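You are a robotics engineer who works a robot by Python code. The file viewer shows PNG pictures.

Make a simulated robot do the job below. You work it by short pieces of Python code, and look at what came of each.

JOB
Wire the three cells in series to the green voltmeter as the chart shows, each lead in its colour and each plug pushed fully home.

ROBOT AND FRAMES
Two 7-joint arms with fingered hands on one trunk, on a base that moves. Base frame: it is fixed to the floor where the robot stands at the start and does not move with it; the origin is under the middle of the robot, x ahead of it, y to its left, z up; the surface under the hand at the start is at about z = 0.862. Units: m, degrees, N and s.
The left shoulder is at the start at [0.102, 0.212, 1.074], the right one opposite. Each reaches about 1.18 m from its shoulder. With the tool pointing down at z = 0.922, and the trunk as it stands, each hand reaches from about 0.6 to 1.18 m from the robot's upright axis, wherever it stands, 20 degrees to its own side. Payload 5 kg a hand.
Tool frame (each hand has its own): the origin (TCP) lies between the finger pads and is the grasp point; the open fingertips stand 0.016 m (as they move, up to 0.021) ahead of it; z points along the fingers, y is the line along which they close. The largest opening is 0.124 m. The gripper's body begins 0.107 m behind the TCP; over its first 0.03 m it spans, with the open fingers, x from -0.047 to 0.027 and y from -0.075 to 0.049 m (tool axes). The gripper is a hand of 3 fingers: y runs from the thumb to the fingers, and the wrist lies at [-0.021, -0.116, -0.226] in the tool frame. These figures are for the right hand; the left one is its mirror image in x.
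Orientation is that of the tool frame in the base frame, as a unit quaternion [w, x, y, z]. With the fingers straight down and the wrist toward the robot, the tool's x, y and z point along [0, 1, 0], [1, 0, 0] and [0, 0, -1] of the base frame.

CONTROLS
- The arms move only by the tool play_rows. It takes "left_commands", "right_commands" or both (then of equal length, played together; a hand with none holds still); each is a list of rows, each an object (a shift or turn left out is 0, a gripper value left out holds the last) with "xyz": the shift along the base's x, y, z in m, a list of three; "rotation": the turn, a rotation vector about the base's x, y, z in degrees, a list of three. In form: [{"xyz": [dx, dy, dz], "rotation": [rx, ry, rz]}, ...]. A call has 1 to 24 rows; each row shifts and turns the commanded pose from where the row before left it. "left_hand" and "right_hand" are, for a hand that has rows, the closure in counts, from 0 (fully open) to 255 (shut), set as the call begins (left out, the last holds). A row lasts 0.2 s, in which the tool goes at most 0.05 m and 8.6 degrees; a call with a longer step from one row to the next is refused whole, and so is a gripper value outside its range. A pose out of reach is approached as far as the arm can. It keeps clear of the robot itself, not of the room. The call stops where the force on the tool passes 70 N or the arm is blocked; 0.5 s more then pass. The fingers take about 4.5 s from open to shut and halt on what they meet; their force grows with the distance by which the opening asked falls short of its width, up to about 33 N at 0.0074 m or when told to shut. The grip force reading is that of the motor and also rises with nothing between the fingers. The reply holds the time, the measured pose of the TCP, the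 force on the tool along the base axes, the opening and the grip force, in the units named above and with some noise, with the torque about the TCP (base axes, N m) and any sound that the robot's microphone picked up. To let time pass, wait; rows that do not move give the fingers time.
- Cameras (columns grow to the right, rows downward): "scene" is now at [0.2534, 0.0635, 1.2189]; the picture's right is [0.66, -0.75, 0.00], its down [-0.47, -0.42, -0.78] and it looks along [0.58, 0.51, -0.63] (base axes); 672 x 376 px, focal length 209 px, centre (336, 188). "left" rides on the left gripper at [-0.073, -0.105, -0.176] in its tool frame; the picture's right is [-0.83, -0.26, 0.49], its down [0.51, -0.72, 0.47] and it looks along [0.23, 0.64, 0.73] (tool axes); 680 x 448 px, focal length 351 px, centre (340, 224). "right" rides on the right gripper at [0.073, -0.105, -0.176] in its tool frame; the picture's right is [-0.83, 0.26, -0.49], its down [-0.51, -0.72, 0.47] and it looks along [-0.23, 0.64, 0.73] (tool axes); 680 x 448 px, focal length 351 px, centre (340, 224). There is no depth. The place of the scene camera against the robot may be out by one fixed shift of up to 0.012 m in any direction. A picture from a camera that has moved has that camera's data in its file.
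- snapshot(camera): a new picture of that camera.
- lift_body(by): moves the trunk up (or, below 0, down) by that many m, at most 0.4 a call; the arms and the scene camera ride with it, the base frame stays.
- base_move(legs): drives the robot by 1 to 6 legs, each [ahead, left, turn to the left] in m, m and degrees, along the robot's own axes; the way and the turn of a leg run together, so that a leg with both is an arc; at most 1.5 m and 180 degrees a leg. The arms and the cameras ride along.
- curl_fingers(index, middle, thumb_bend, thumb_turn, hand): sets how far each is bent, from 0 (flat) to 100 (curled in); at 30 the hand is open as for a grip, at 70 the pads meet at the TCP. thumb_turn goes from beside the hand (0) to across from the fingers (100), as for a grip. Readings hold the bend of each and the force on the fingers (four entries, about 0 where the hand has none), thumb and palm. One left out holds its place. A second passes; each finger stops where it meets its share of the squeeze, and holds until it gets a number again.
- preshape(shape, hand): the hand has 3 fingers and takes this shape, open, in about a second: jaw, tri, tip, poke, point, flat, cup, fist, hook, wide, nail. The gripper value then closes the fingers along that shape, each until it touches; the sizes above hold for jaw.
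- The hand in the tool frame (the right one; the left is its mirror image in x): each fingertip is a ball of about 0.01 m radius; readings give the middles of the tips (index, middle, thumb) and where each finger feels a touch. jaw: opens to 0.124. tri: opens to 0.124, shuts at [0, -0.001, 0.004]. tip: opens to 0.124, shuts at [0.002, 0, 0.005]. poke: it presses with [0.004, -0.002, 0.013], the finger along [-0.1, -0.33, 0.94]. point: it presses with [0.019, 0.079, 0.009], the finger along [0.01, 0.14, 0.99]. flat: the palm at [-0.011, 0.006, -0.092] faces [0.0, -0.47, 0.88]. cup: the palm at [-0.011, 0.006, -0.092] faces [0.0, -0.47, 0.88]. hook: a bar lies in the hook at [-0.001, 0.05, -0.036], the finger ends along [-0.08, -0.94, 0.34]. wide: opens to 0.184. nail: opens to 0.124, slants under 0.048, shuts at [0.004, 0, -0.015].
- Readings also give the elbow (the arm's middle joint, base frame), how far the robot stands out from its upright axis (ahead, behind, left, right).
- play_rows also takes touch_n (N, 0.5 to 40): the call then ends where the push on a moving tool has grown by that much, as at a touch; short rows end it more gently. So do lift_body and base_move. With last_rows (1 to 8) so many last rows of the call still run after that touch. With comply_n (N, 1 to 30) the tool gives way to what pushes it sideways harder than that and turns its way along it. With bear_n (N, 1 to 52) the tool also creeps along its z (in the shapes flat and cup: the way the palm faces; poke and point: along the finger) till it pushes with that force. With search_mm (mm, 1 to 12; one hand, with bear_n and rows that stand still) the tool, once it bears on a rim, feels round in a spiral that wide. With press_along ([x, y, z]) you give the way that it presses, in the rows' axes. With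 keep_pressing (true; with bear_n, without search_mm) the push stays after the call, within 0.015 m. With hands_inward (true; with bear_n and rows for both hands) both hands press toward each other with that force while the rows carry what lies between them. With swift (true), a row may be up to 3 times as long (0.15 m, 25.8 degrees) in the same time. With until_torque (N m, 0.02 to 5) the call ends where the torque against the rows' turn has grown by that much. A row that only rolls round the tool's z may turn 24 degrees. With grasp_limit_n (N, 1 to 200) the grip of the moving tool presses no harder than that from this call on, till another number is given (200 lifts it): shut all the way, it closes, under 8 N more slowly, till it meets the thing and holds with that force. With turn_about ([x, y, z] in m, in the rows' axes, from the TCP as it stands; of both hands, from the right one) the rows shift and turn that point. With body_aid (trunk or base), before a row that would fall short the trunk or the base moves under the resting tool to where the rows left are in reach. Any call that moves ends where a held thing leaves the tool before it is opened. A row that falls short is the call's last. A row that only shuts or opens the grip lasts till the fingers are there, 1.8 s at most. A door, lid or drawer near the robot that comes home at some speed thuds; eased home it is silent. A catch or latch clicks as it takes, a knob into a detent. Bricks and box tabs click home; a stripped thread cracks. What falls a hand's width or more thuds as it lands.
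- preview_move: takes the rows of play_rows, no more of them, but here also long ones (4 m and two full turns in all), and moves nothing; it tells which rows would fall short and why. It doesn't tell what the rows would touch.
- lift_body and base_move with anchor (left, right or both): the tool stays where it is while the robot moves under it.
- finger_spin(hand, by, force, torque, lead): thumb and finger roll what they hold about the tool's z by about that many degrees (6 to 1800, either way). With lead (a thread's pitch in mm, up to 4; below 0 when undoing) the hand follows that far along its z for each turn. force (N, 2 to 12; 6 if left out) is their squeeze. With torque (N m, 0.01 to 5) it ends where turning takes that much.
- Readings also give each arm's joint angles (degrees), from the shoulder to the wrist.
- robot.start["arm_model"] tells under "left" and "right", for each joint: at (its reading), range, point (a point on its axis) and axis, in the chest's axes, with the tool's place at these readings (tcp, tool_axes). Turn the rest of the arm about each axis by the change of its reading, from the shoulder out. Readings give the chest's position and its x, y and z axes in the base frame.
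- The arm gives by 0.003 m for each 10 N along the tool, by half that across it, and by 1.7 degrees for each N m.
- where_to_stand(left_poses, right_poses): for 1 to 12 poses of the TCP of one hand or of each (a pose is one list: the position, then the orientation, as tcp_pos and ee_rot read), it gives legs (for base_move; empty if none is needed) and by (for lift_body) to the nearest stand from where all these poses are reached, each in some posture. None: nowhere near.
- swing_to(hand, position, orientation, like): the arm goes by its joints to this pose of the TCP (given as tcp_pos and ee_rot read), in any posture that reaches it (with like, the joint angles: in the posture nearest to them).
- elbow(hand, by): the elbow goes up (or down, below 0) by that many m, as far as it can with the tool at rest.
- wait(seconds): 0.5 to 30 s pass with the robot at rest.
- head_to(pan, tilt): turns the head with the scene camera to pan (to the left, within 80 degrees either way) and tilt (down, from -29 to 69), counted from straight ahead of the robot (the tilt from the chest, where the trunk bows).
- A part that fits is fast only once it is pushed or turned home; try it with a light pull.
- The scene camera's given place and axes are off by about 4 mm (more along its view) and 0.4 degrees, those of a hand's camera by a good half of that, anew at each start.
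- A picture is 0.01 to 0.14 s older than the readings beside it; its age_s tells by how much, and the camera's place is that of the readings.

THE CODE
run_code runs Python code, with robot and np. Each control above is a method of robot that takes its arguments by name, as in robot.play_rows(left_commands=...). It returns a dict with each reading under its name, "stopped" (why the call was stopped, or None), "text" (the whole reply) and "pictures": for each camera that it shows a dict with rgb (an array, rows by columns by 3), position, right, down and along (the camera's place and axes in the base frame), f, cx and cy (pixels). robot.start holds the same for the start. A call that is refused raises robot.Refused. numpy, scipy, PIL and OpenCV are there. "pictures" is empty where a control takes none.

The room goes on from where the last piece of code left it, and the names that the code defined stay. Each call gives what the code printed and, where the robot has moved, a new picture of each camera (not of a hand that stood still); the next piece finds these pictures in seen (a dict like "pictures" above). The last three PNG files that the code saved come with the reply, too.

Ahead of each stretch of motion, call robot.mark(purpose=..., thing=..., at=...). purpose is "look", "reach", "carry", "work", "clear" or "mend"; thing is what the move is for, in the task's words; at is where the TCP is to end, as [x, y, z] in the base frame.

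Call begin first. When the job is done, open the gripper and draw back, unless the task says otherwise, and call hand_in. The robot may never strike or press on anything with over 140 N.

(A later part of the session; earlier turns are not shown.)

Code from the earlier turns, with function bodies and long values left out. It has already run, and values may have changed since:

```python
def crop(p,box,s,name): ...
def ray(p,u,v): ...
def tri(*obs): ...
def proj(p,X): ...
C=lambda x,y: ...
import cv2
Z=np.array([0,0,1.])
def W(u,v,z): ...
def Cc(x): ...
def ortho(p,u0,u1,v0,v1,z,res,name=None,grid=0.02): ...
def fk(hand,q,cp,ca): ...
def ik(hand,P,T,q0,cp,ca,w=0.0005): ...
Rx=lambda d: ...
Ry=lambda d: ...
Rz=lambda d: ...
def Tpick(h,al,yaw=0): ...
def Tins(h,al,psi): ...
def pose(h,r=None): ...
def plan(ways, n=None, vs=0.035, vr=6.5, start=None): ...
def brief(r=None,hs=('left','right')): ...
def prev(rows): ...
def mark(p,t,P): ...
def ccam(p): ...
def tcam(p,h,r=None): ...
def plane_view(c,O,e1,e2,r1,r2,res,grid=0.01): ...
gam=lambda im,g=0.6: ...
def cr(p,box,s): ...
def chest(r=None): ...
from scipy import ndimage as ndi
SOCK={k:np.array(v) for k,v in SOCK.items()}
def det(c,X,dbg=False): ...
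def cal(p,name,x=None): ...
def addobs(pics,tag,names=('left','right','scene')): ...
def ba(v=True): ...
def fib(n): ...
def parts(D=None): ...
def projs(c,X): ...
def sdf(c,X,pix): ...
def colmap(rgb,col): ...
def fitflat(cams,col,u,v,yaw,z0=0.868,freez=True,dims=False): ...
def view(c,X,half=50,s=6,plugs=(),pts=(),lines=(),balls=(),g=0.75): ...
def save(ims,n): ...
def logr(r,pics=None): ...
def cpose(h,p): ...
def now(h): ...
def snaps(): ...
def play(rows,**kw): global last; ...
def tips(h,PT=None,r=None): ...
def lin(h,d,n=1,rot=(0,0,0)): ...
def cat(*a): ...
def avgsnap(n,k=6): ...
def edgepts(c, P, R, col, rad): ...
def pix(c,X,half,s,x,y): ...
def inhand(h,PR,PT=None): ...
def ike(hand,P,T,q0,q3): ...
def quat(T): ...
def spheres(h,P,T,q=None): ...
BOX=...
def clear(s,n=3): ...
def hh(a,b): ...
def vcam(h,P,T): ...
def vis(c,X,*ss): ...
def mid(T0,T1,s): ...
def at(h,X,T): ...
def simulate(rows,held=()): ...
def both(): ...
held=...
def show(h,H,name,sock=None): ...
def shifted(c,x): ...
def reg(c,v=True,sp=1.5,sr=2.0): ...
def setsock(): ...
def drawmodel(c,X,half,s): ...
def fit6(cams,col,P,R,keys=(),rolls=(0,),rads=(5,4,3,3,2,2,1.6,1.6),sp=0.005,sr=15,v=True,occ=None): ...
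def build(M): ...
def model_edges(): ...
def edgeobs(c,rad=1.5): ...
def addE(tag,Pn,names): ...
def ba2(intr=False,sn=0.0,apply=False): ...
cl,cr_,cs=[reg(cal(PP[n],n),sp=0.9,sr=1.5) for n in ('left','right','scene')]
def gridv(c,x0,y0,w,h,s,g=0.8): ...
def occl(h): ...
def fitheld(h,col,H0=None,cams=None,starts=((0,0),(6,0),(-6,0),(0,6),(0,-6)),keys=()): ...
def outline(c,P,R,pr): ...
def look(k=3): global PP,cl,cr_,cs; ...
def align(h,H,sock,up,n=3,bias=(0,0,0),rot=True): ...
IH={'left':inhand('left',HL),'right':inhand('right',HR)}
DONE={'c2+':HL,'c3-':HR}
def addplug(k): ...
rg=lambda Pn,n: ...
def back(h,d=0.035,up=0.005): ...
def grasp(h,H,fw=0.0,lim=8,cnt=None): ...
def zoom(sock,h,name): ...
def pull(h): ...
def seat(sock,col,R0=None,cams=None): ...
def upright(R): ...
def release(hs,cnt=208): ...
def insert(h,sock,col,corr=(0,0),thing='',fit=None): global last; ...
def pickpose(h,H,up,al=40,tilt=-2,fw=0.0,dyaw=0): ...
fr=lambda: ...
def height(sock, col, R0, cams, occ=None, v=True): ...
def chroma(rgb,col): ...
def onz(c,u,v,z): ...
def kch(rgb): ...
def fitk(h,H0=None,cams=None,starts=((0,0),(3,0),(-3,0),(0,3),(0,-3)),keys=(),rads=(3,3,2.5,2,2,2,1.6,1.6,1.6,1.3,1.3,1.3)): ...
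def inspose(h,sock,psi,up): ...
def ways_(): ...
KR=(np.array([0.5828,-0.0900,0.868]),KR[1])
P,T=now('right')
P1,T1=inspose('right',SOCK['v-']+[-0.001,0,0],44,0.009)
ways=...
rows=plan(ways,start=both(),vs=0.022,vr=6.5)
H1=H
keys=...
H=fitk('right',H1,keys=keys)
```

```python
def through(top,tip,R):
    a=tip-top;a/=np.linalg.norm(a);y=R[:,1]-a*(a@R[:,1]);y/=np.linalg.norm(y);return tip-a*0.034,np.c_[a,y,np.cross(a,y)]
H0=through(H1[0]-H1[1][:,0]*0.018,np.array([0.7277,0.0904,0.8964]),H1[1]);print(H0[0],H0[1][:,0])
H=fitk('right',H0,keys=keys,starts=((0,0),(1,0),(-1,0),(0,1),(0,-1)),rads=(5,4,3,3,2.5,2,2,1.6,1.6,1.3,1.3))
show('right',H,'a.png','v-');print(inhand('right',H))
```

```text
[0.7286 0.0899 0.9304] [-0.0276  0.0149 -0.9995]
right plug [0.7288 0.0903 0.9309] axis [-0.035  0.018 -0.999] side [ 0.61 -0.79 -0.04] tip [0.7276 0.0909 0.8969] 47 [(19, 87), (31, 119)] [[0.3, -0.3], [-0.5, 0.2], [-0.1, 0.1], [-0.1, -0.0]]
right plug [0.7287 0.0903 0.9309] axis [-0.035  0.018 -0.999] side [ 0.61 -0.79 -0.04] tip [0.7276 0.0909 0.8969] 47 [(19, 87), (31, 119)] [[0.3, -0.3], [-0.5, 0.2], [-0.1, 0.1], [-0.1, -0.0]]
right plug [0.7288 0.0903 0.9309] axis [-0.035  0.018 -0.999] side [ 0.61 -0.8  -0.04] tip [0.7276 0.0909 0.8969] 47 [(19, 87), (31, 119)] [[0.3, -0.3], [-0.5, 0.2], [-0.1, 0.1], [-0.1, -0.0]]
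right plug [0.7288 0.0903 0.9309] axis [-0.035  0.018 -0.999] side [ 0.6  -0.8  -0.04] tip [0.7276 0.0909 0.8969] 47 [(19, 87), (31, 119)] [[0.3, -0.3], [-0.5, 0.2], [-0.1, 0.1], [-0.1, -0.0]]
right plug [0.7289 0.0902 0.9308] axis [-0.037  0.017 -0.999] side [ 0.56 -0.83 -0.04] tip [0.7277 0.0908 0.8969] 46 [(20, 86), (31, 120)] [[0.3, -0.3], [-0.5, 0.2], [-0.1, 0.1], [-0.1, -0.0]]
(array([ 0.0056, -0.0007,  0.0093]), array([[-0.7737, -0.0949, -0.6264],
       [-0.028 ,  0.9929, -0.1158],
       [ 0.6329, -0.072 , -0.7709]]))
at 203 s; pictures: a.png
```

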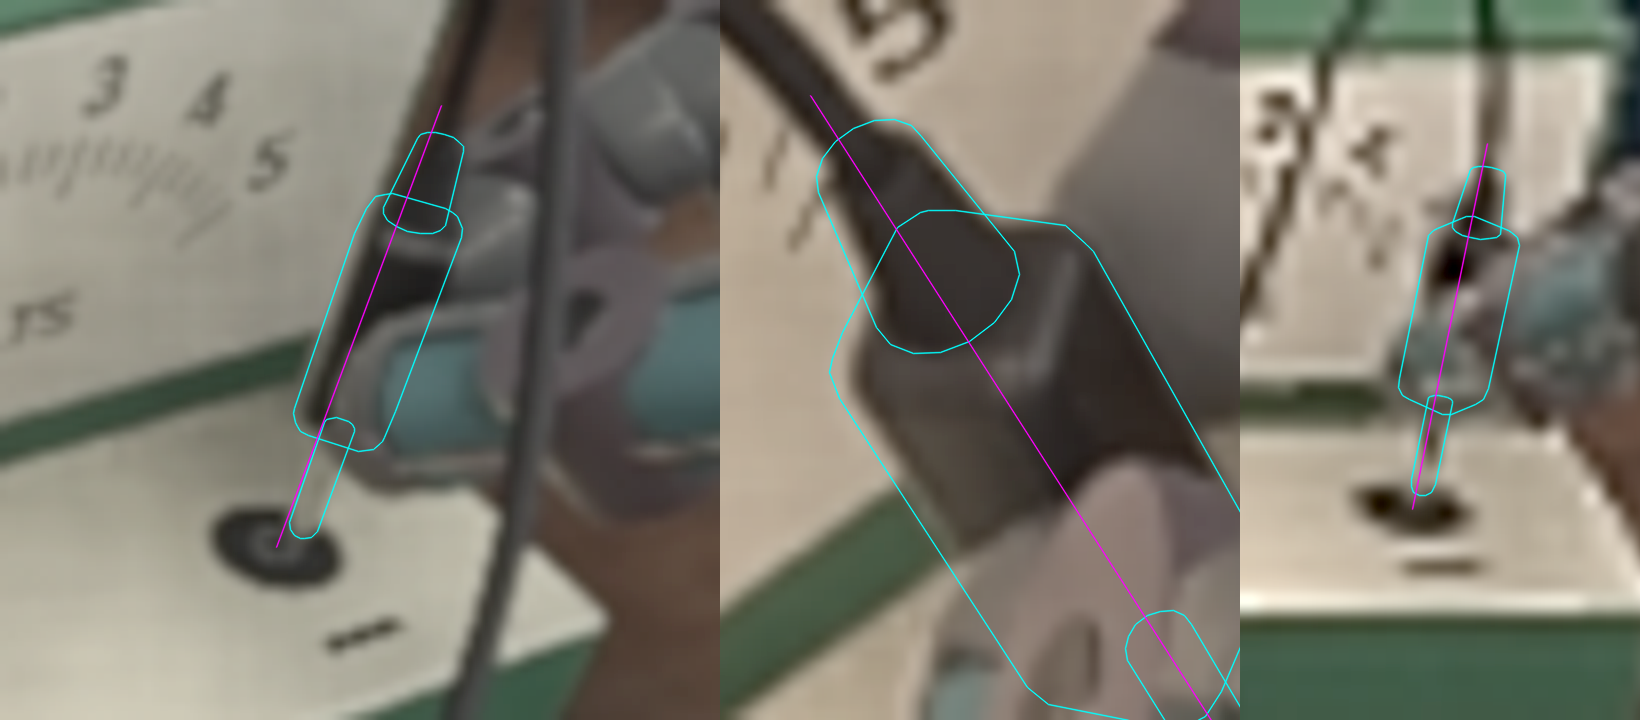

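```python
H=((H[0]+H0[0])/2,mid(H[1],H0[1],0.5));IH['right']=inhand('right',H)
rows=align('right',H,'v-',0.003,n=2,bias=(-0.0002,-0.0002,0))
mark('carry','black lead, right plug to voltmeter minus',now('right')[0]+[0.003,0,-0.002])
r=play(rows)
look(6);H=held('right');print(H[0]+H[1][:,0]*0.034,H[1][:,0]);fitk('right',starts=((0,0),))
show('right',H,'a.png','v-');zoom('v-','right','b.png')
```

```text
right shift [ 2.5  0.6 -2.1] turn [-0.9 -1.8  0. ]
t 203.8 stopped: None
  >> right_touch: [[0.003, 0.0074, 0.0054], -, [0.0006, -0.0042, 0.0042]]
  >> right joints allow a turn about the tool's z of: [70.0, -360.0]
right P [0.7243 0.0835 0.9321] z [ 0.566  0.527 -0.634] y [ 0.695 -0.719  0.024] F [ 0.4 -0.7 -0.4] M [-0.01  0.   -0.04] w 0.0096 f 9.3 [8.1, 0.0, 0.0, 0.1, 8.1, 0.1]
    tips [[0.0027, 0.0145, 0.0052], [-0.0132, -0.0025, -0.072], [0.0003, -0.0141, 0.0028]] q [123.2, 64.0, -88.4, 122.2, 31.2, -62.7, 136.3] elb [ 0.24 -0.32  1.06]
reg [-0.6  0.6 -0.2 -0.5  0.7  0.2] n 175 inl 173 mad 0.1
reg [-0.7  0.7 -0.5  0.3 -0.5  0.9] n 82 inl 70 mad 0.2
reg [-0.2 -0.1  0.   0.4  0.1 -0.1] n 388 inl 337 mad 0.11
[0.731  0.0899 0.8967] [ 0.0007  0.     -1.    ]
right plug [0.7315 0.0893 0.9294] axis [-0.009 -0.031 -0.999] side [ 0.63 -0.77  0.02] tip [0.7312 0.0883 0.8954] 81 [(50, 83), (44, 119)] []
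at 204 s; pictures: scene, right, a.png, b.png
```

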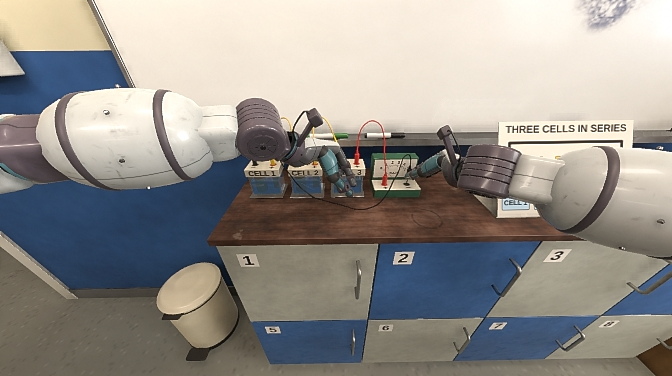

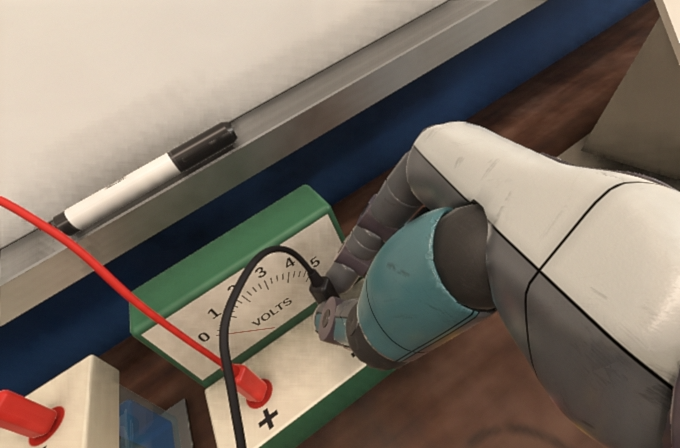

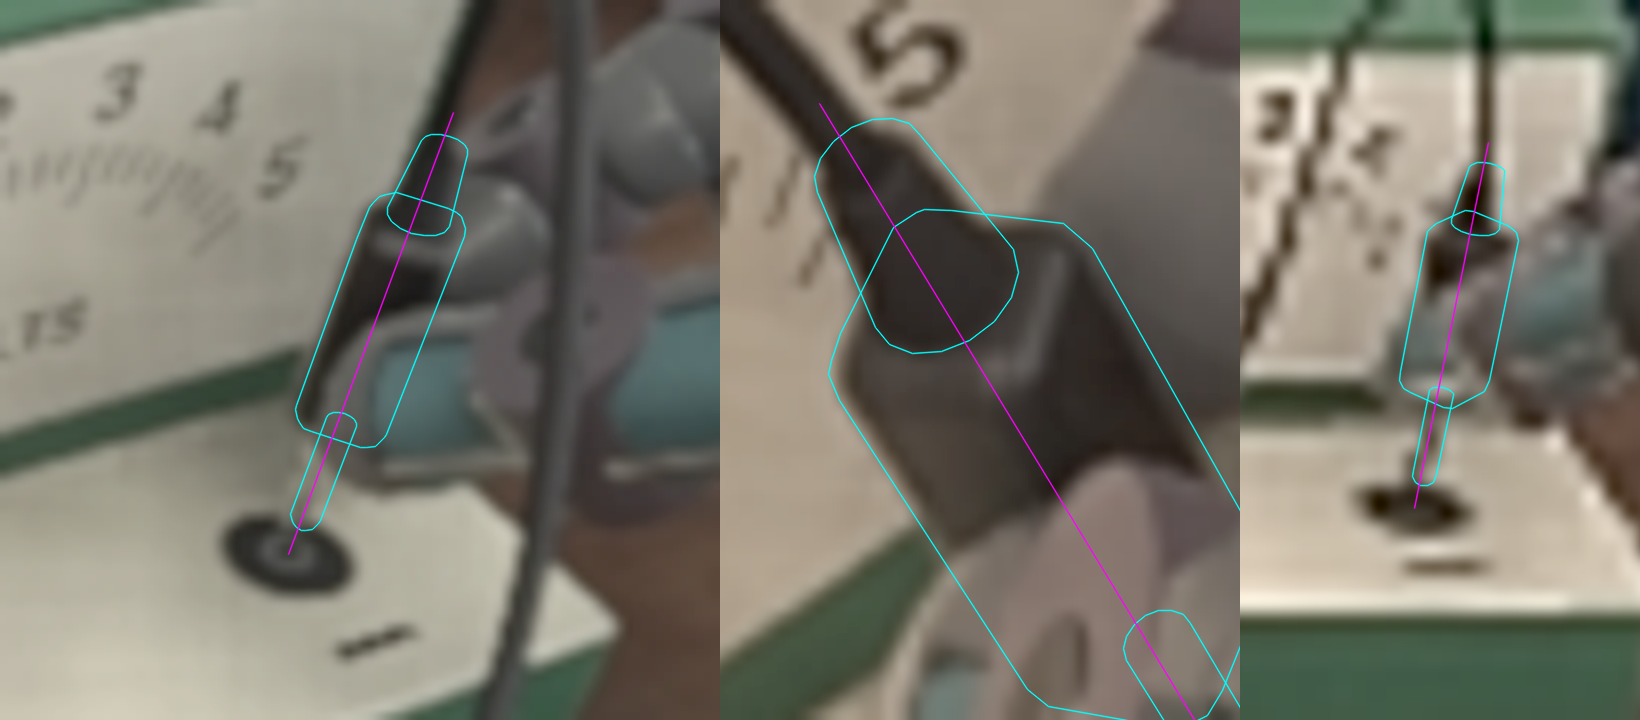

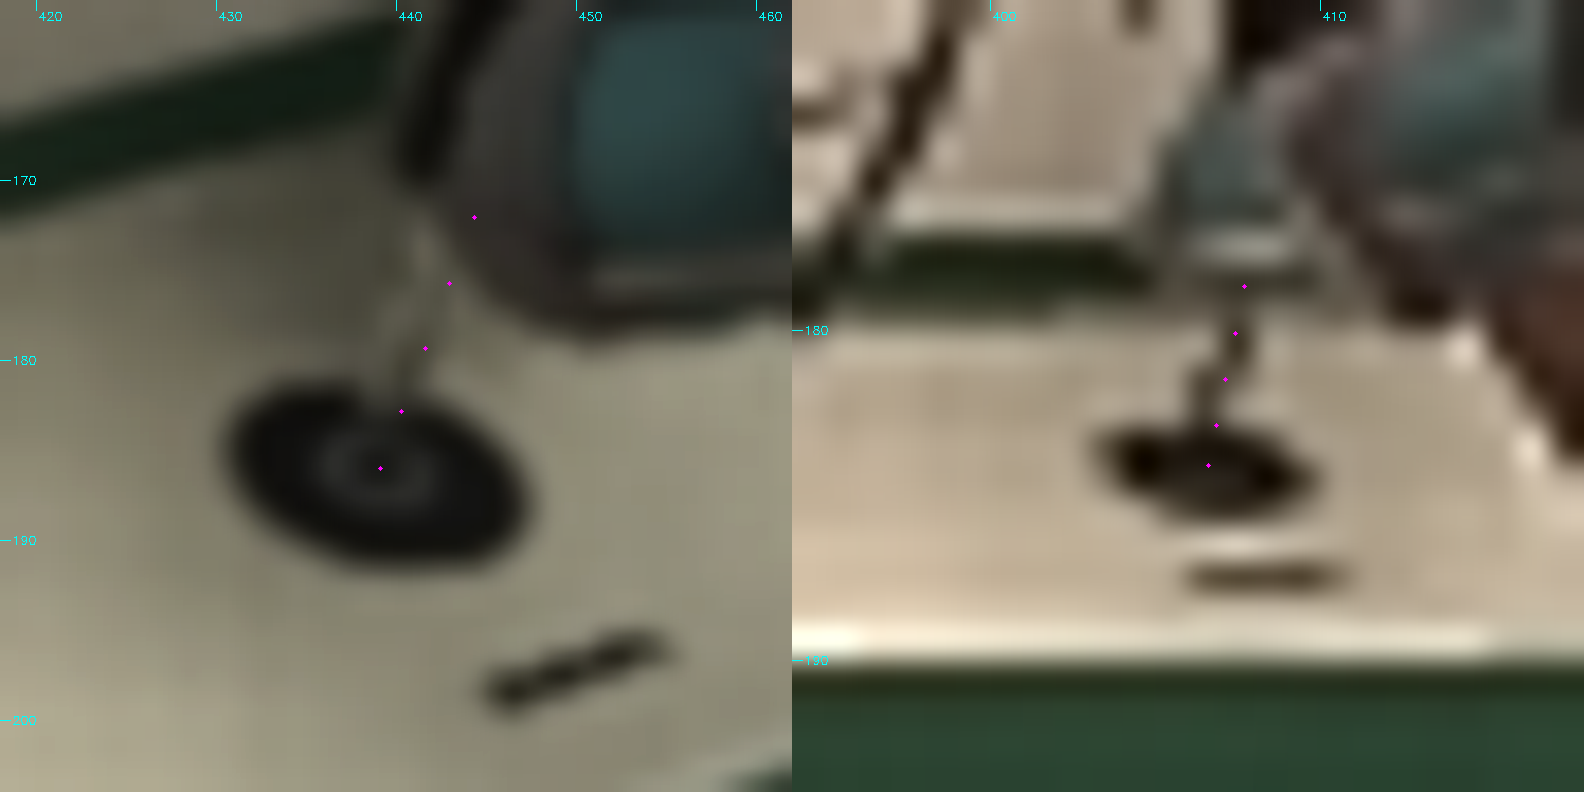

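```python
look(12)
def rect(c,X,w=0.012,z0=-0.012,z1=0.026,s=20000):
    d=X-c['position'];n=np.cross(d,Z);n/=np.linalg.norm(n)
    xs=np.arange(-w,w,1/s);zs=np.arange(z1,z0,-1/s);G_=X+xs[None,:,None]*n+zs[:,None,None]*Z
    uv=projs(c,G_.reshape(-1,3)).reshape(len(zs),len(xs),2);g=c['rgb'].astype(float).mean(2)
    im=ndi.map_coordinates(g,[uv[...,1]-.5,uv[...,0]-.5],order=3);lo,hi=np.percentile(im,[1,99])
    o=np.ascontiguousarray(np.repeat((np.clip((im-lo)/(hi-lo),0,1)*255).astype(np.uint8)[...,None],3,2))
    for x in np.arange(-0.010,0.0101,0.002):
        for z in np.arange(-0.01,0.026,0.005): cv2.circle(o,(int((x+w)*s),int((z1-z)*s)),2 if abs(x)<1e-6 else 1,(255,0,255) if abs(x)<1e-6 else (0,255,255),-1)
    print('right dir',n.round(2));return o
save([rect(cl,SOCK['v-']),rect(cs,SOCK['v-'])],'a.png')
```

```text
reg [-0.6  0.6 -0.2 -0.6  0.8  0.2] n 175 inl 173 mad 0.1
reg [-0.7  0.7 -0.5  0.3 -0.5  0.9] n 82 inl 70 mad 0.2
reg [-0.2 -0.1  0.   0.4  0.1 -0.1] n 388 inl 338 mad 0.19
right dir [-0.77 -0.63  0.  ]
right dir [-0.37 -0.93  0.  ]
at 204 s; pictures: a.png
```

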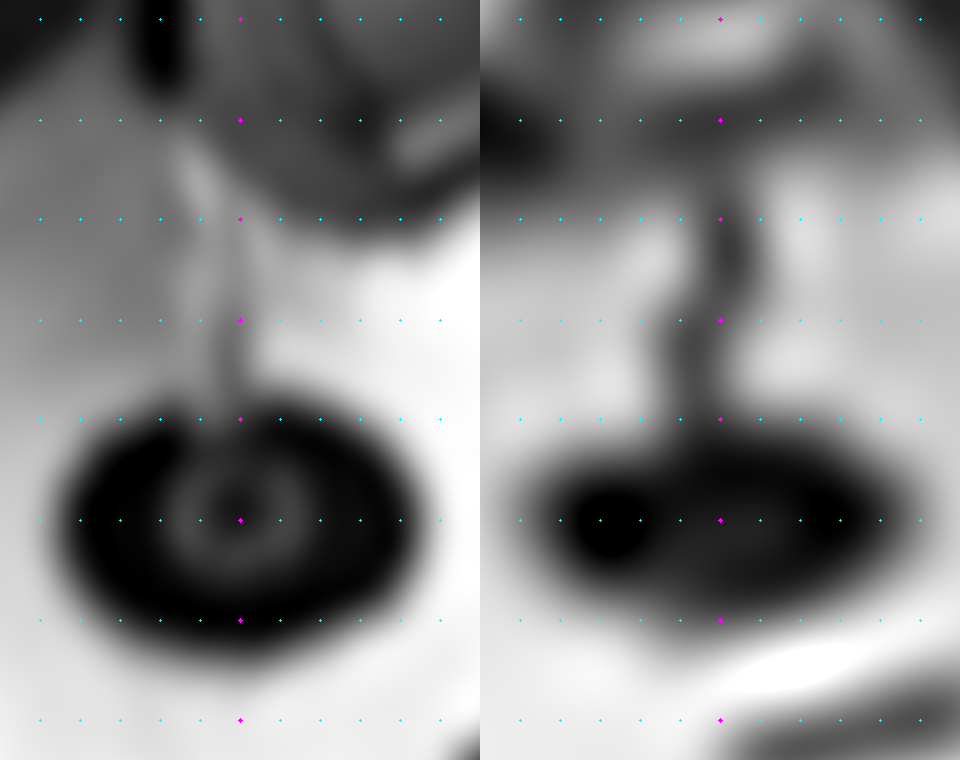

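```python
H=held('right');H=(np.array([0.7323,0.0900,0.9297]),H[1]);IH['right']=inhand('right',H)
H=insert('right','v-','k',(-0.0015,-0.0001),'black lead, plug into voltmeter minus',fit=lambda:fitk('right',starts=((0,0),)))
save([gridv(cl,320,90,170,130,7)],'c.png')
```

```text
t 205.7 stopped: None
  >> left_mean force: [-0.09, 0.26, -0.09]
  >> right_mean force: [-0.01, 0.11, -0.07]
  >> right_touch: [[0.0022, 0.0072, 0.0046], -, [0.0019, -0.0056, 0.0039]]
  >> right joints allow a turn about the tool's z of: [70.0, -360.0]
right P [0.7217 0.0827 0.923 ] z [ 0.566  0.527 -0.634] y [ 0.695 -0.719  0.024] F [ 0.1 -0.4  2.6] M [-0.   -0.01 -0.01] w 0.0096 f 8.9 [8.2, 0.1, 0.0, 0.1, 8.2, 0.0]
    tips [[0.0027, 0.0145, 0.0052], [-0.0132, -0.0025, -0.072], [0.0007, -0.0145, 0.0023]] q [122.1, 64.0, -88.5, 122.3, 29.9, -62.5, 137.0] elb [ 0.24 -0.32  1.06]
reg [-0.6  0.6 -0.2 -0.5  0.9  0.4] n 159 inl 157 mad 0.1
reg [-0.2 -0.1 -0.5  0.3 -0.4 -0. ] n 87 inl 70 mad 0.21
reg [-0.2 -0.1  0.   0.2  0.   0. ] n 389 inl 347 mad 0.19
right plug [0.7292 0.091  0.9195] axis [-0.078  0.044 -0.996] side [ 0.69 -0.72 -0.09] tip [0.7265 0.0925 0.8856] 74 [(36, 84), (47, 127)] []
depth 0.0061369134299043004 0.005894472887989277
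t 209.5 stopped: None
  >> left_mean force: [-0.04, 0.01, 0.0]
  >> right_mean force: [-0.28, -0.06, 10.01]
  >> right_touch: [[0.0035, 0.0069, 0.0052], -, [0.0027, -0.0054, 0.0033]]
  >> right joints allow a turn about the tool's z of: [70.0, -360.0]
  >> heard: snap
right P [0.7214 0.0828 0.9068] z [ 0.571  0.528 -0.628] y [ 0.696 -0.718  0.029] F [-0.1  0.6 15.2] M [ 0.08 -0.05  0.03] w 0.0094 f 19.7 [20.1, 0.0, 0.0, 0.0, 19.9, 0.0]
    tips [[0.0041, 0.0138, 0.005], [-0.0132, -0.0025, -0.072], [0.002, -0.0121, 0.003]] q [119.8, 64.1, -88.3, 122.2, 27.2, -61.6, 138.2] elb [ 0.24 -0.31  1.05]
reg [-0.4  1.  -0.1  1.1  0.5 -0. ] n 121 inl 119 mad 0.1
reg [ 0.5  0.1  1.3 -0.2 -1.9  1.3] n 66 inl 49 mad 0.18
reg [-0.6 -0.   0.3  0.8  0.3 -0.5] n 359 inl 312 mad 0.2
right plug [0.7291 0.0901 0.9034] axis [ 0.01  -0.004 -1.   ] side [ 0.61 -0.79  0.01] tip [0.7294 0.09   0.8694] 46 [(32, 76), (18, 117)] []
depth 0.02224109345276226
t 211.0 stopped: None
  >> left_mean force: [0.2, 0.03, -0.22]
  >> right_mean force: [0.13, 0.95, -1.56]
  >> right_touch: [[0.0035, 0.0069, 0.0052], -, [0.0009, -0.0041, 0.0051]]
  >> right joints allow a turn about the tool's z of: [70.0, -360.0]
right P [0.7213 0.0829 0.9099] z [ 0.564  0.525 -0.638] y [ 0.697 -0.716  0.028] F [ 0.3  0.8 -1.2] M [0.02 0.09 0.02] w 0.0083 f 8.4 [7.2, 0.1, 0.0, 0.0, 7.4, 0.0]
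    tips [[0.003, 0.0149, 0.0041], [-0.0132, -0.0025, -0.072], [0.0, -0.0134, 0.0026]] q [120.1, 64.0, -87.8, 122.3, 28.1, -62.4, 137.2] elb [ 0.24 -0.32  1.05]
reg [ 0.4  0.9 -0.5  1.2  0.1  0.7] n 121 inl 119 mad 0.1
reg [ 0.   1.2 -0.   1.  -0.2  0.4] n 68 inl 52 mad 0.2
reg [-0.6  0.   0.2 -0.2  0.1 -0.2] n 369 inl 323 mad 0.2
right plug [0.7301 0.0899 0.9067] axis [-0.038 -0.016 -0.999] side [ 0.67 -0.74 -0.01] tip [0.7288 0.0893 0.8728] 66 [(31, 79), (46, 122)] []
depth after pull 0.018868520442076764
OK
at 211 s; pictures: scene, right, a.png, c.png
```

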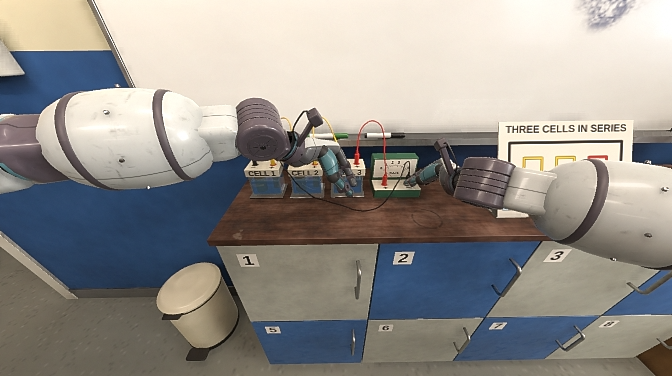

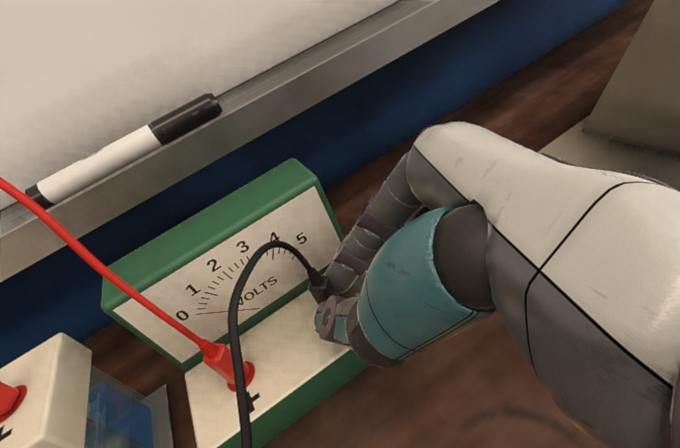

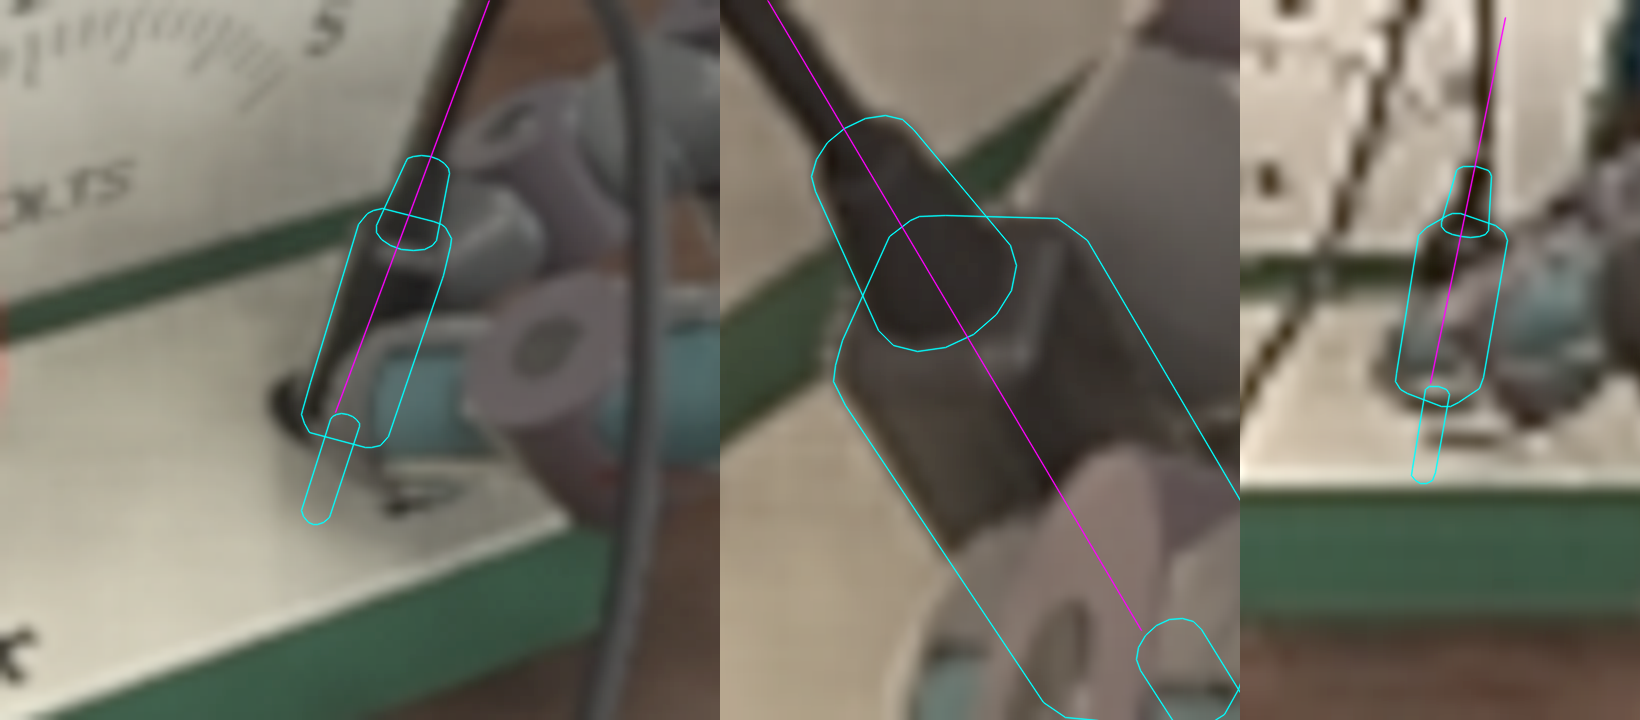

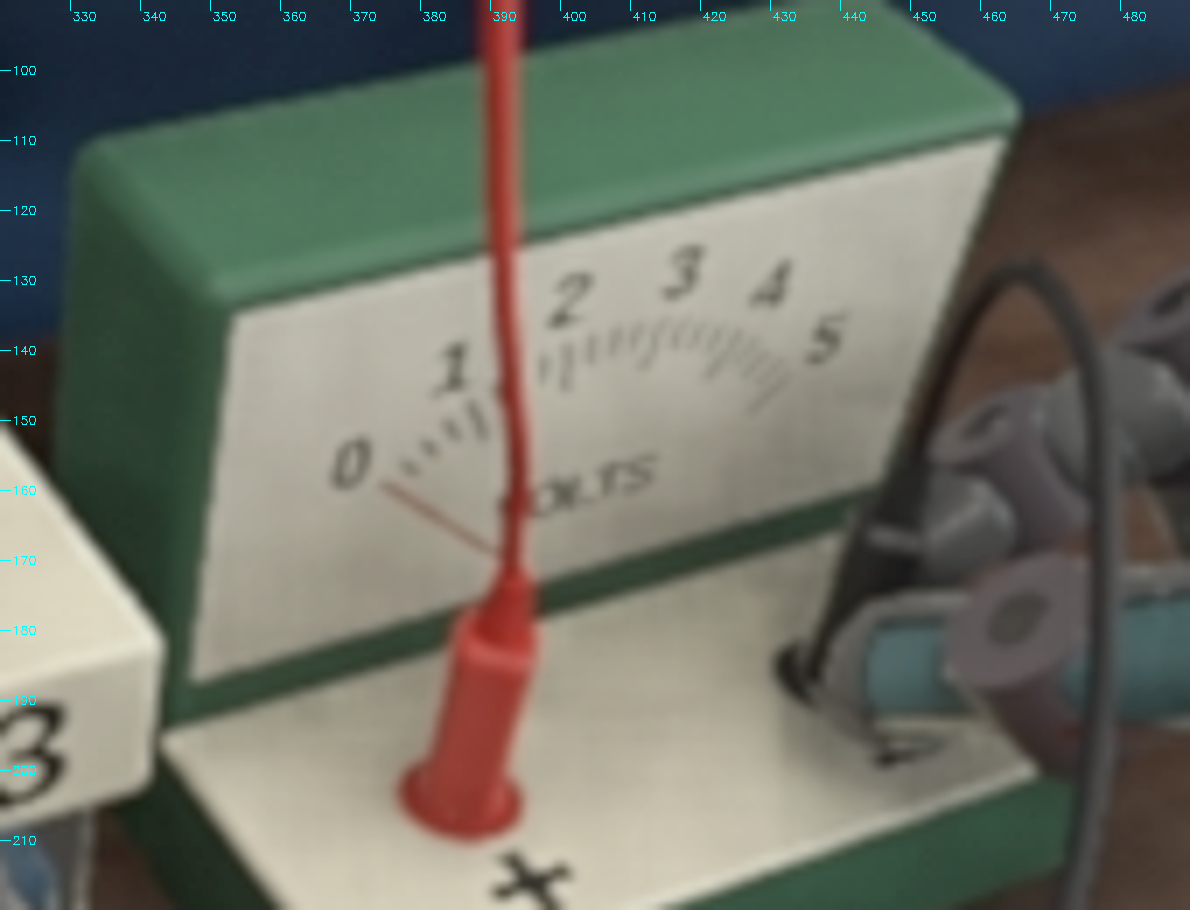

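```python
last=robot.wait(seconds=1.0)
look(6)
save([gridv(cl,320,90,170,130,5),gridv(cr_,160,220,170,130,5)],'a.png')
save([gridv(cs,235,110,200,110,7)],'b.png')
p=robot.start['pictures']['scene']
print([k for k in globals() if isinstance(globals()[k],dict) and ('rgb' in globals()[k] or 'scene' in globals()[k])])
save([cv2.resize(p['rgb'],None,fx=2.2,fy=2.2,interpolation=cv2.INTER_CUBIC)],'c.png')
```

```text
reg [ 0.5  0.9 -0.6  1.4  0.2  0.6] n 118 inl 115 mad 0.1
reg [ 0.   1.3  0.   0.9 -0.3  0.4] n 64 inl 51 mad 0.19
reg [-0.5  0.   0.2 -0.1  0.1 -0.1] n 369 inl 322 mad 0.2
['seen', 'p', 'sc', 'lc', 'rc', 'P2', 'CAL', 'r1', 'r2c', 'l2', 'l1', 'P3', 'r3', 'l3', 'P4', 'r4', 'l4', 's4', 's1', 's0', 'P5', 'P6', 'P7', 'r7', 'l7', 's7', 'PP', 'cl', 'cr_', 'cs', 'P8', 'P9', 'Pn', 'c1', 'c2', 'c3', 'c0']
at 212 s; pictures: scene, a.png, b.png, c.png
```

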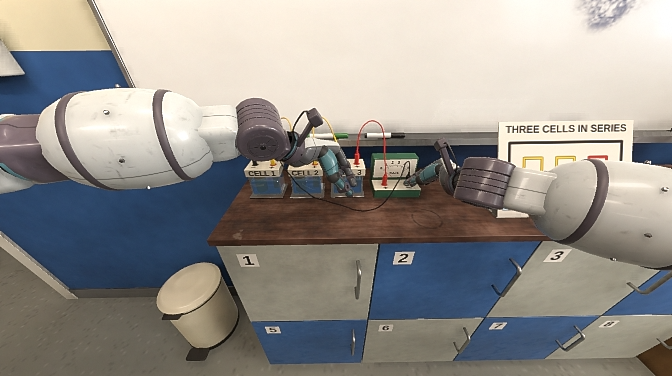

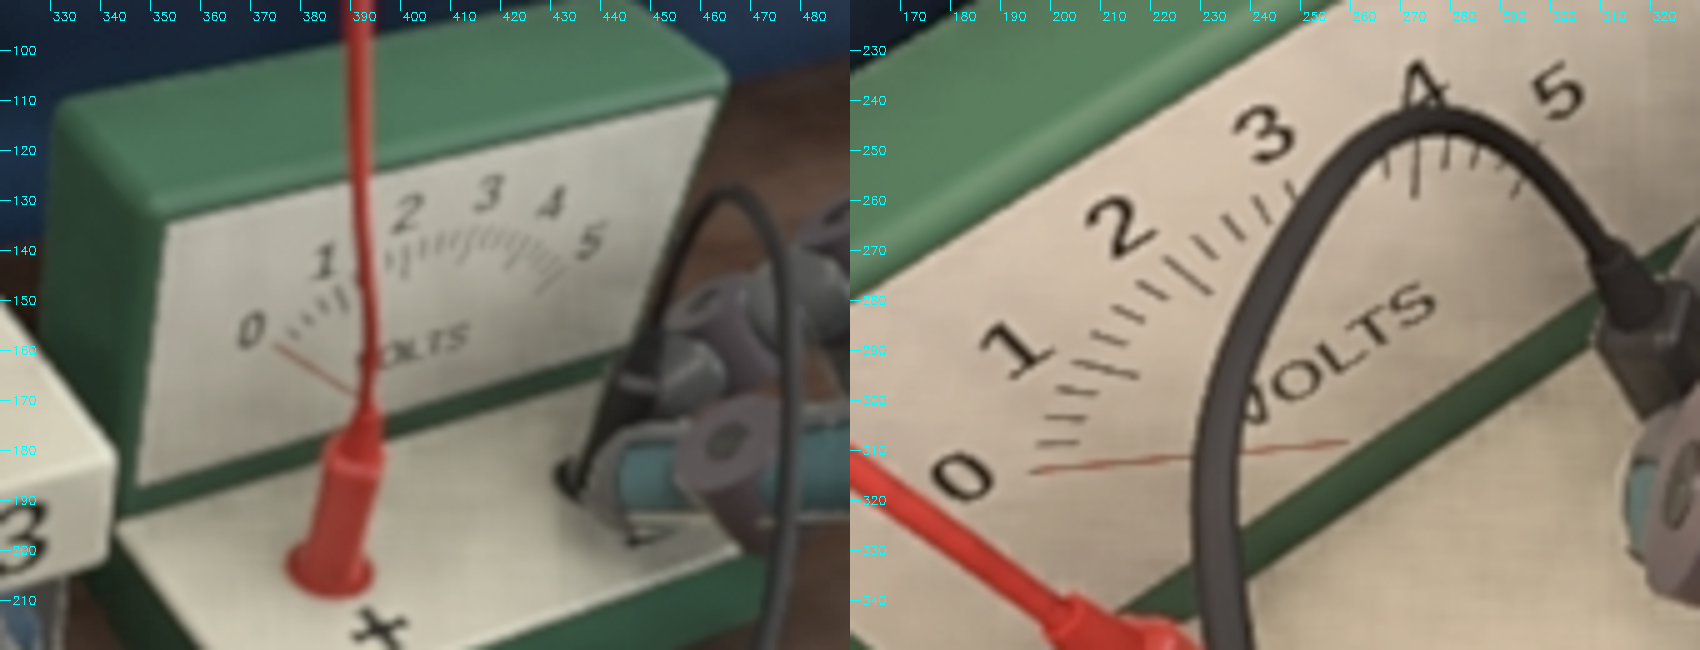

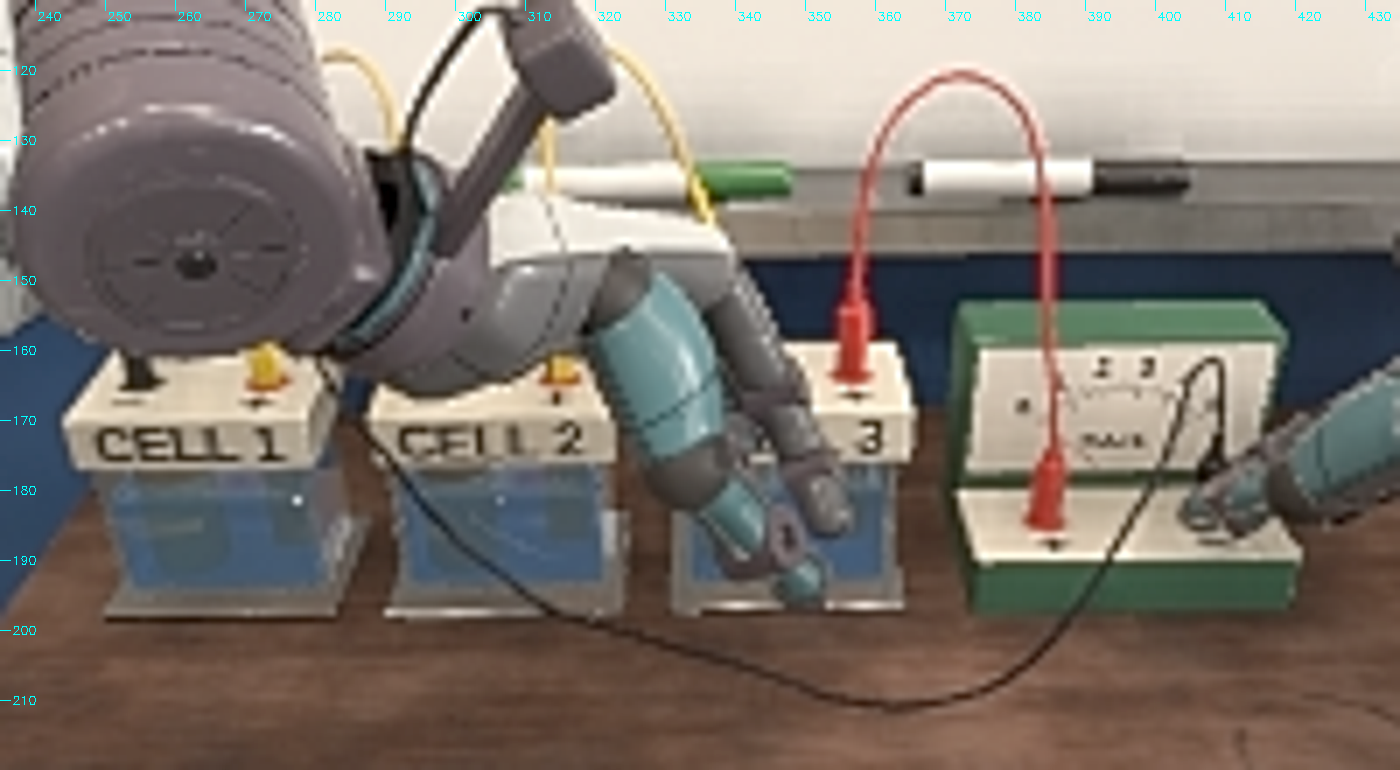

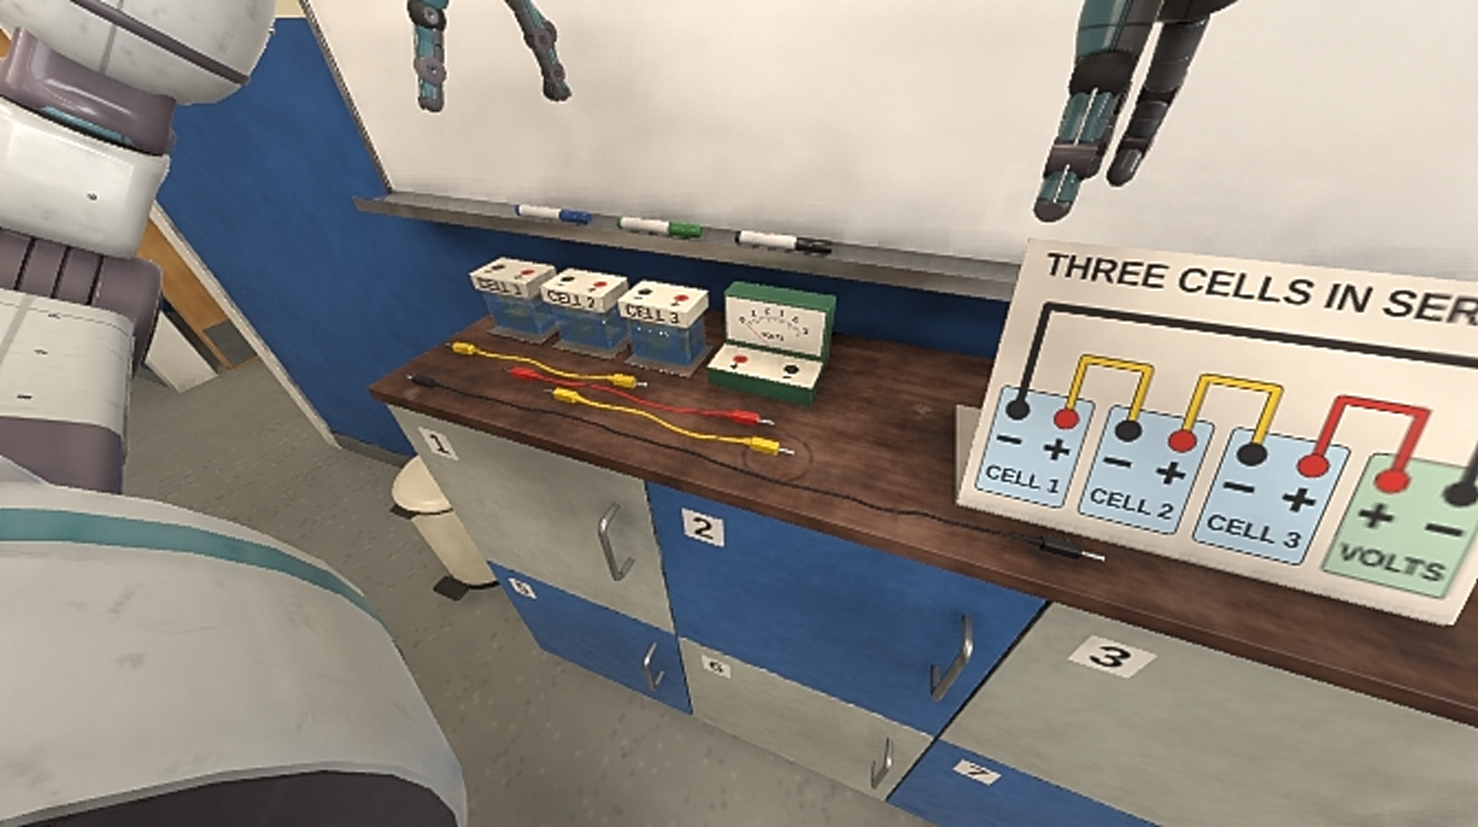

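```python
for n,a,b in (('0',(370.2,156),(182.5,315.7)),('1',(384.7,142.5),(193.5,289.5)),('2',(401.8,132.5),(214.5,265.2)),('3',(417.7,128.5),(243,246.7)),('5',(438,138),(301.8,238.3)),('needle tip',(374.6,158.6),(196,314.2))):
    print(n,tri((cl,*a),(cr_,*b)))
def dial(c,u,s=6000):
    vs=np.arange(0.19,0.06,-1/s);zs=np.arange(0.97,0.89,-1/s);G_=np.stack(np.broadcast_arrays(u,vs[None,:],zs[:,None]),-1)
    uv=projs(c,G_.reshape(-1,3)).reshape(len(zs),len(vs),2).astype(np.float32)-0.5
    return cv2.remap(np.ascontiguousarray(c['rgb']).astype(np.uint8),uv[...,0],uv[...,1],cv2.INTER_CUBIC)
save([dial(cl,0.759),dial(cr_,0.759)],'a.png')
cp,ca=chest()
END={'left':at('left',[0.585,0.44,0.975],Tins('left',48,50)),'right':at('right',[0.59,0.06,0.965],Tins('right',42,44))}
for h in END:
    c=vcam(h,*END[h]);q=ik(h,*END[h],np.array(last[h+'_joint angles']),cp,ca);s=spheres(h,*END[h],q[0]);print(h,c['position'],q[0].round(),q[2])
    for k in SOCK: print('  ',k,vis(c,SOCK[k]+[0,0,0.01],s),vis(cs,SOCK[k]+[0,0,0.01],s)[1])
```

```text
0 (array([0.7599, 0.1686, 0.9336]), [0.0, 0.0])
1 (array([0.7606, 0.1536, 0.9452]), [0.0001, 0.0001])
2 (array([0.7603, 0.1355, 0.9524]), [0.0, 0.0])
3 (array([0.7606, 0.1161, 0.9526]), [0.0001, 0.0001])
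5 (array([0.7613, 0.0831, 0.9333]), [0.0001, 0.0001])
needle tip (array([0.76  , 0.1626, 0.9287]), [0.0, 0.0])
left [0.462  0.4253 1.1567] [112.  59. -65. 140.  43. -89. 128.] 4.254954251127799
   c1- ([305.0, 135.0], 0.011) -0.005
   c1+ ([354.0, 156.0], 0.031) 0.015
   c2- ([423.0, 185.0], 0.046) 0.05
   c2+ ([478.0, 208.0], 0.05) 0.074
   c3- ([556.0, 241.0], 0.05) 0.102
   c3+ ([619.0, 267.0], 0.05) 0.123
   v+ ([666.0, 364.0], 0.05) 0.163
   v- ([750.0, 402.0], 0.05) 0.184
right [0.4546 0.076  1.1391] [ 85.  71. -39. 140.  39. -78. 124.] 3.961154816453586
   c1- ([-393.0, 570.0], 0.05) 0.292
   c1+ ([-297.0, 513.0], 0.05) 0.277
   c2- ([-181.0, 445.0], 0.05) 0.254
   c2+ ([-102.0, 399.0], 0.05) 0.233
   c3- ([-7.0, 343.0], 0.05) 0.203
   c3+ ([60.0, 304.0], 0.05) 0.178
   v+ ([202.0, 299.0], 0.048) 0.118
   v- ([264.0, 259.0], 0.032) 0.067
at 212 s; pictures: a.png
```

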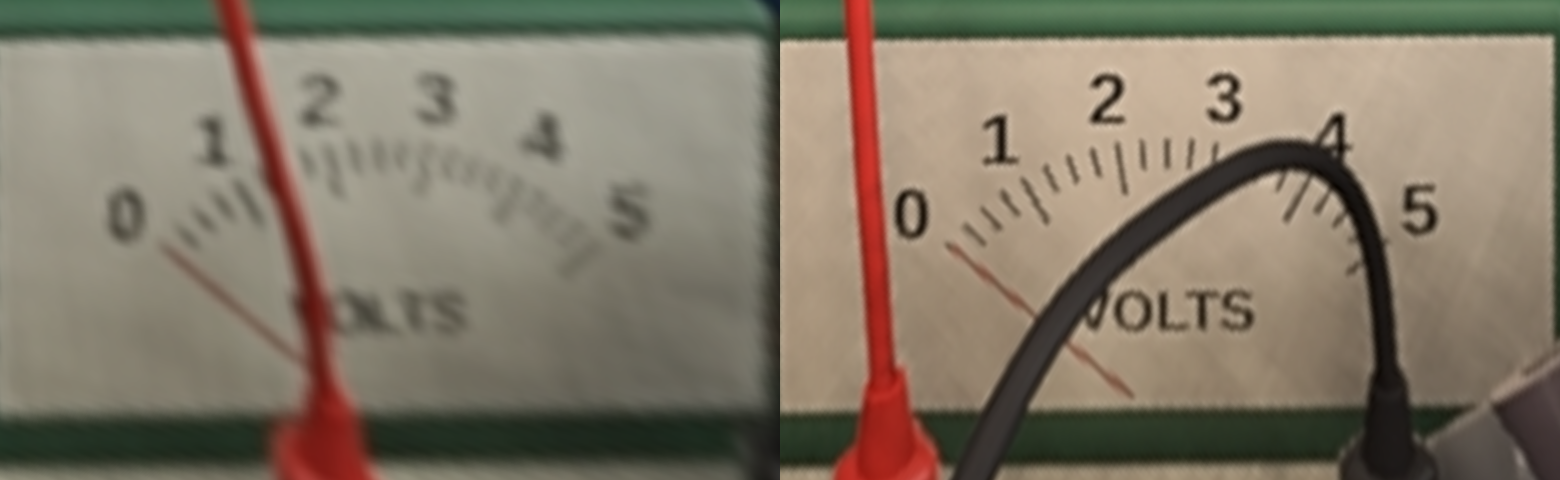

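```python
print(tri((cl,465,128),(cr_,272,244)),tri((cl,476,170),(cr_,234,310)))
for k in [k for k in BOX if k.startswith('k')]: del BOX[k]
# match cord points between the left and the right camera
Lp=np.array([(456,138),(460,130),(465,128),(472,132),(476,145),(477,165),(476,190),(473,215)],float)
Rp=np.array([(310,270),(295,252),(277,243),(262,250),(247,268),(236,292),(232,320),(236,355),(242,400),(246,445)],float)
Rd=np.array([np.interp(np.linspace(0,9,200),np.arange(10),Rp[:,i]) for i in range(2)]).T
for i,l in enumerate(Lp):
    o=sorted([(sum(t[1]),t[0].round(3).tolist()) for t in [tri((cl,*l),(cr_,*x)) for x in Rd[15:]]])[0];print(o);X=np.array(o[1]);BOX['k%d'%i]=(X-0.004,X+0.004)
END={'left':at('left',[0.60,0.43,1.005],Tins('left',52,66)),'right':at('right',[0.615,0.0,1.01],Tins('right',46,52))}
def ways_():
    (Pl,Tl),(Pr,Tr)=now('left'),now('right')
    return {'left':[(Pl+(END['left'][0]-Pl)*0.25,mid(Tl,END['left'][1],0.25)),END['left']],'right':[back('right',0.045,0.004),END['right']]}
rows=plan(ways_(),start=both(),vs=0.022,vr=6);simulate(rows);prev(rows)
for h in END:
    c=vcam(h,*END[h]);q=ik(h,*END[h],np.array(last[h+'_joint angles']),cp,ca);s=spheres(h,*END[h],q[0]);print(h,c['position'],q[0].round(),q[2],clear(s,3))
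    for k in SOCK: print('  ',k,vis(c,SOCK[k]+[0,0,0.01],s),vis(cs,SOCK[k]+[0,0,0.01],s)[1])
```

```text
(array([0.7184, 0.1005, 0.9745]), [0.0002, 0.0002]) (array([0.678 , 0.1261, 0.9764]), [0.0091, 0.0091])
(0.0, [0.709, 0.119, 0.974])
(0.0, [0.718, 0.107, 0.974])
(0.0008, [0.714, 0.105, 0.978])
(0.0, [0.7, 0.113, 0.985])
(0.0002, [0.683, 0.124, 0.985])
(0.0, [0.67, 0.131, 0.977])
(0.0, [0.656, 0.139, 0.965])
(0.0092, [0.649, 0.145, 0.952])
{('right', 'pv-'): (0.003, 0, 0), ('right', 'wv-'): (0.007, 0, 0), ('right', 'm'): (0.013, 11, 0), ('right', 'mp'): (0.016, 1, 0), 'hh': (0.164, (0, 14), 0)}
10 rows: every row is in reach
left fingertips at the last pose, as now bent (base frame): [[0.431, 0.625, 1.005], [0.377, 0.643, 1.044], [0.397, 0.597, 1.005]]
right fingertips at the last pose, as now bent (base frame): [[0.591, 0.209, 1.012], [0.556, 0.152, 1.055], [0.565, 0.214, 1.012]]
left [0.4829 0.438  1.191 ] [114.  60. -61. 133.  56. -78. 108.] 11.10220908880305 [(0.099, 'c2', 0), (0.103, 'c1', 1), (0.103, 'wc1+', 3)]
   c1- ([237.0, 171.0], -0.009) -0.01
   c1+ ([292.0, 182.0], -0.005) -0.003
   c2- ([363.0, 195.0], 0.023) 0.029
   c2+ ([418.0, 206.0], 0.042) 0.066
   c3- ([490.0, 219.0], 0.05) 0.116
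   c3+ ([545.0, 230.0], 0.05) 0.154
   v+ ([596.0, 296.0], 0.05) 0.196
   v- ([661.0, 309.0], 0.05) 0.215
right [0.4863 0.0067 1.1897] [ 93.  79. -41. 130.  57. -67. 105.] 13.697906167164035 [(0.064, 'chart3', 6), (0.079, 'chart4', 5), (0.08, 'chart2', 8)]
   c1- ([-365.0, 524.0], 0.05) 0.369
   c1+ ([-284.0, 487.0], 0.05) 0.356
   c2- ([-185.0, 442.0], 0.05) 0.335
   c2+ ([-114.0, 409.0], 0.05) 0.315
   c3- ([-25.0, 368.0], 0.05) 0.285
   c3+ ([39.0, 339.0], 0.05) 0.245
   v+ ([176.0, 342.0], 0.05) 0.178
   v- ([241.0, 310.0], 0.035) 0.125
at 212 s; pictures: scene
```

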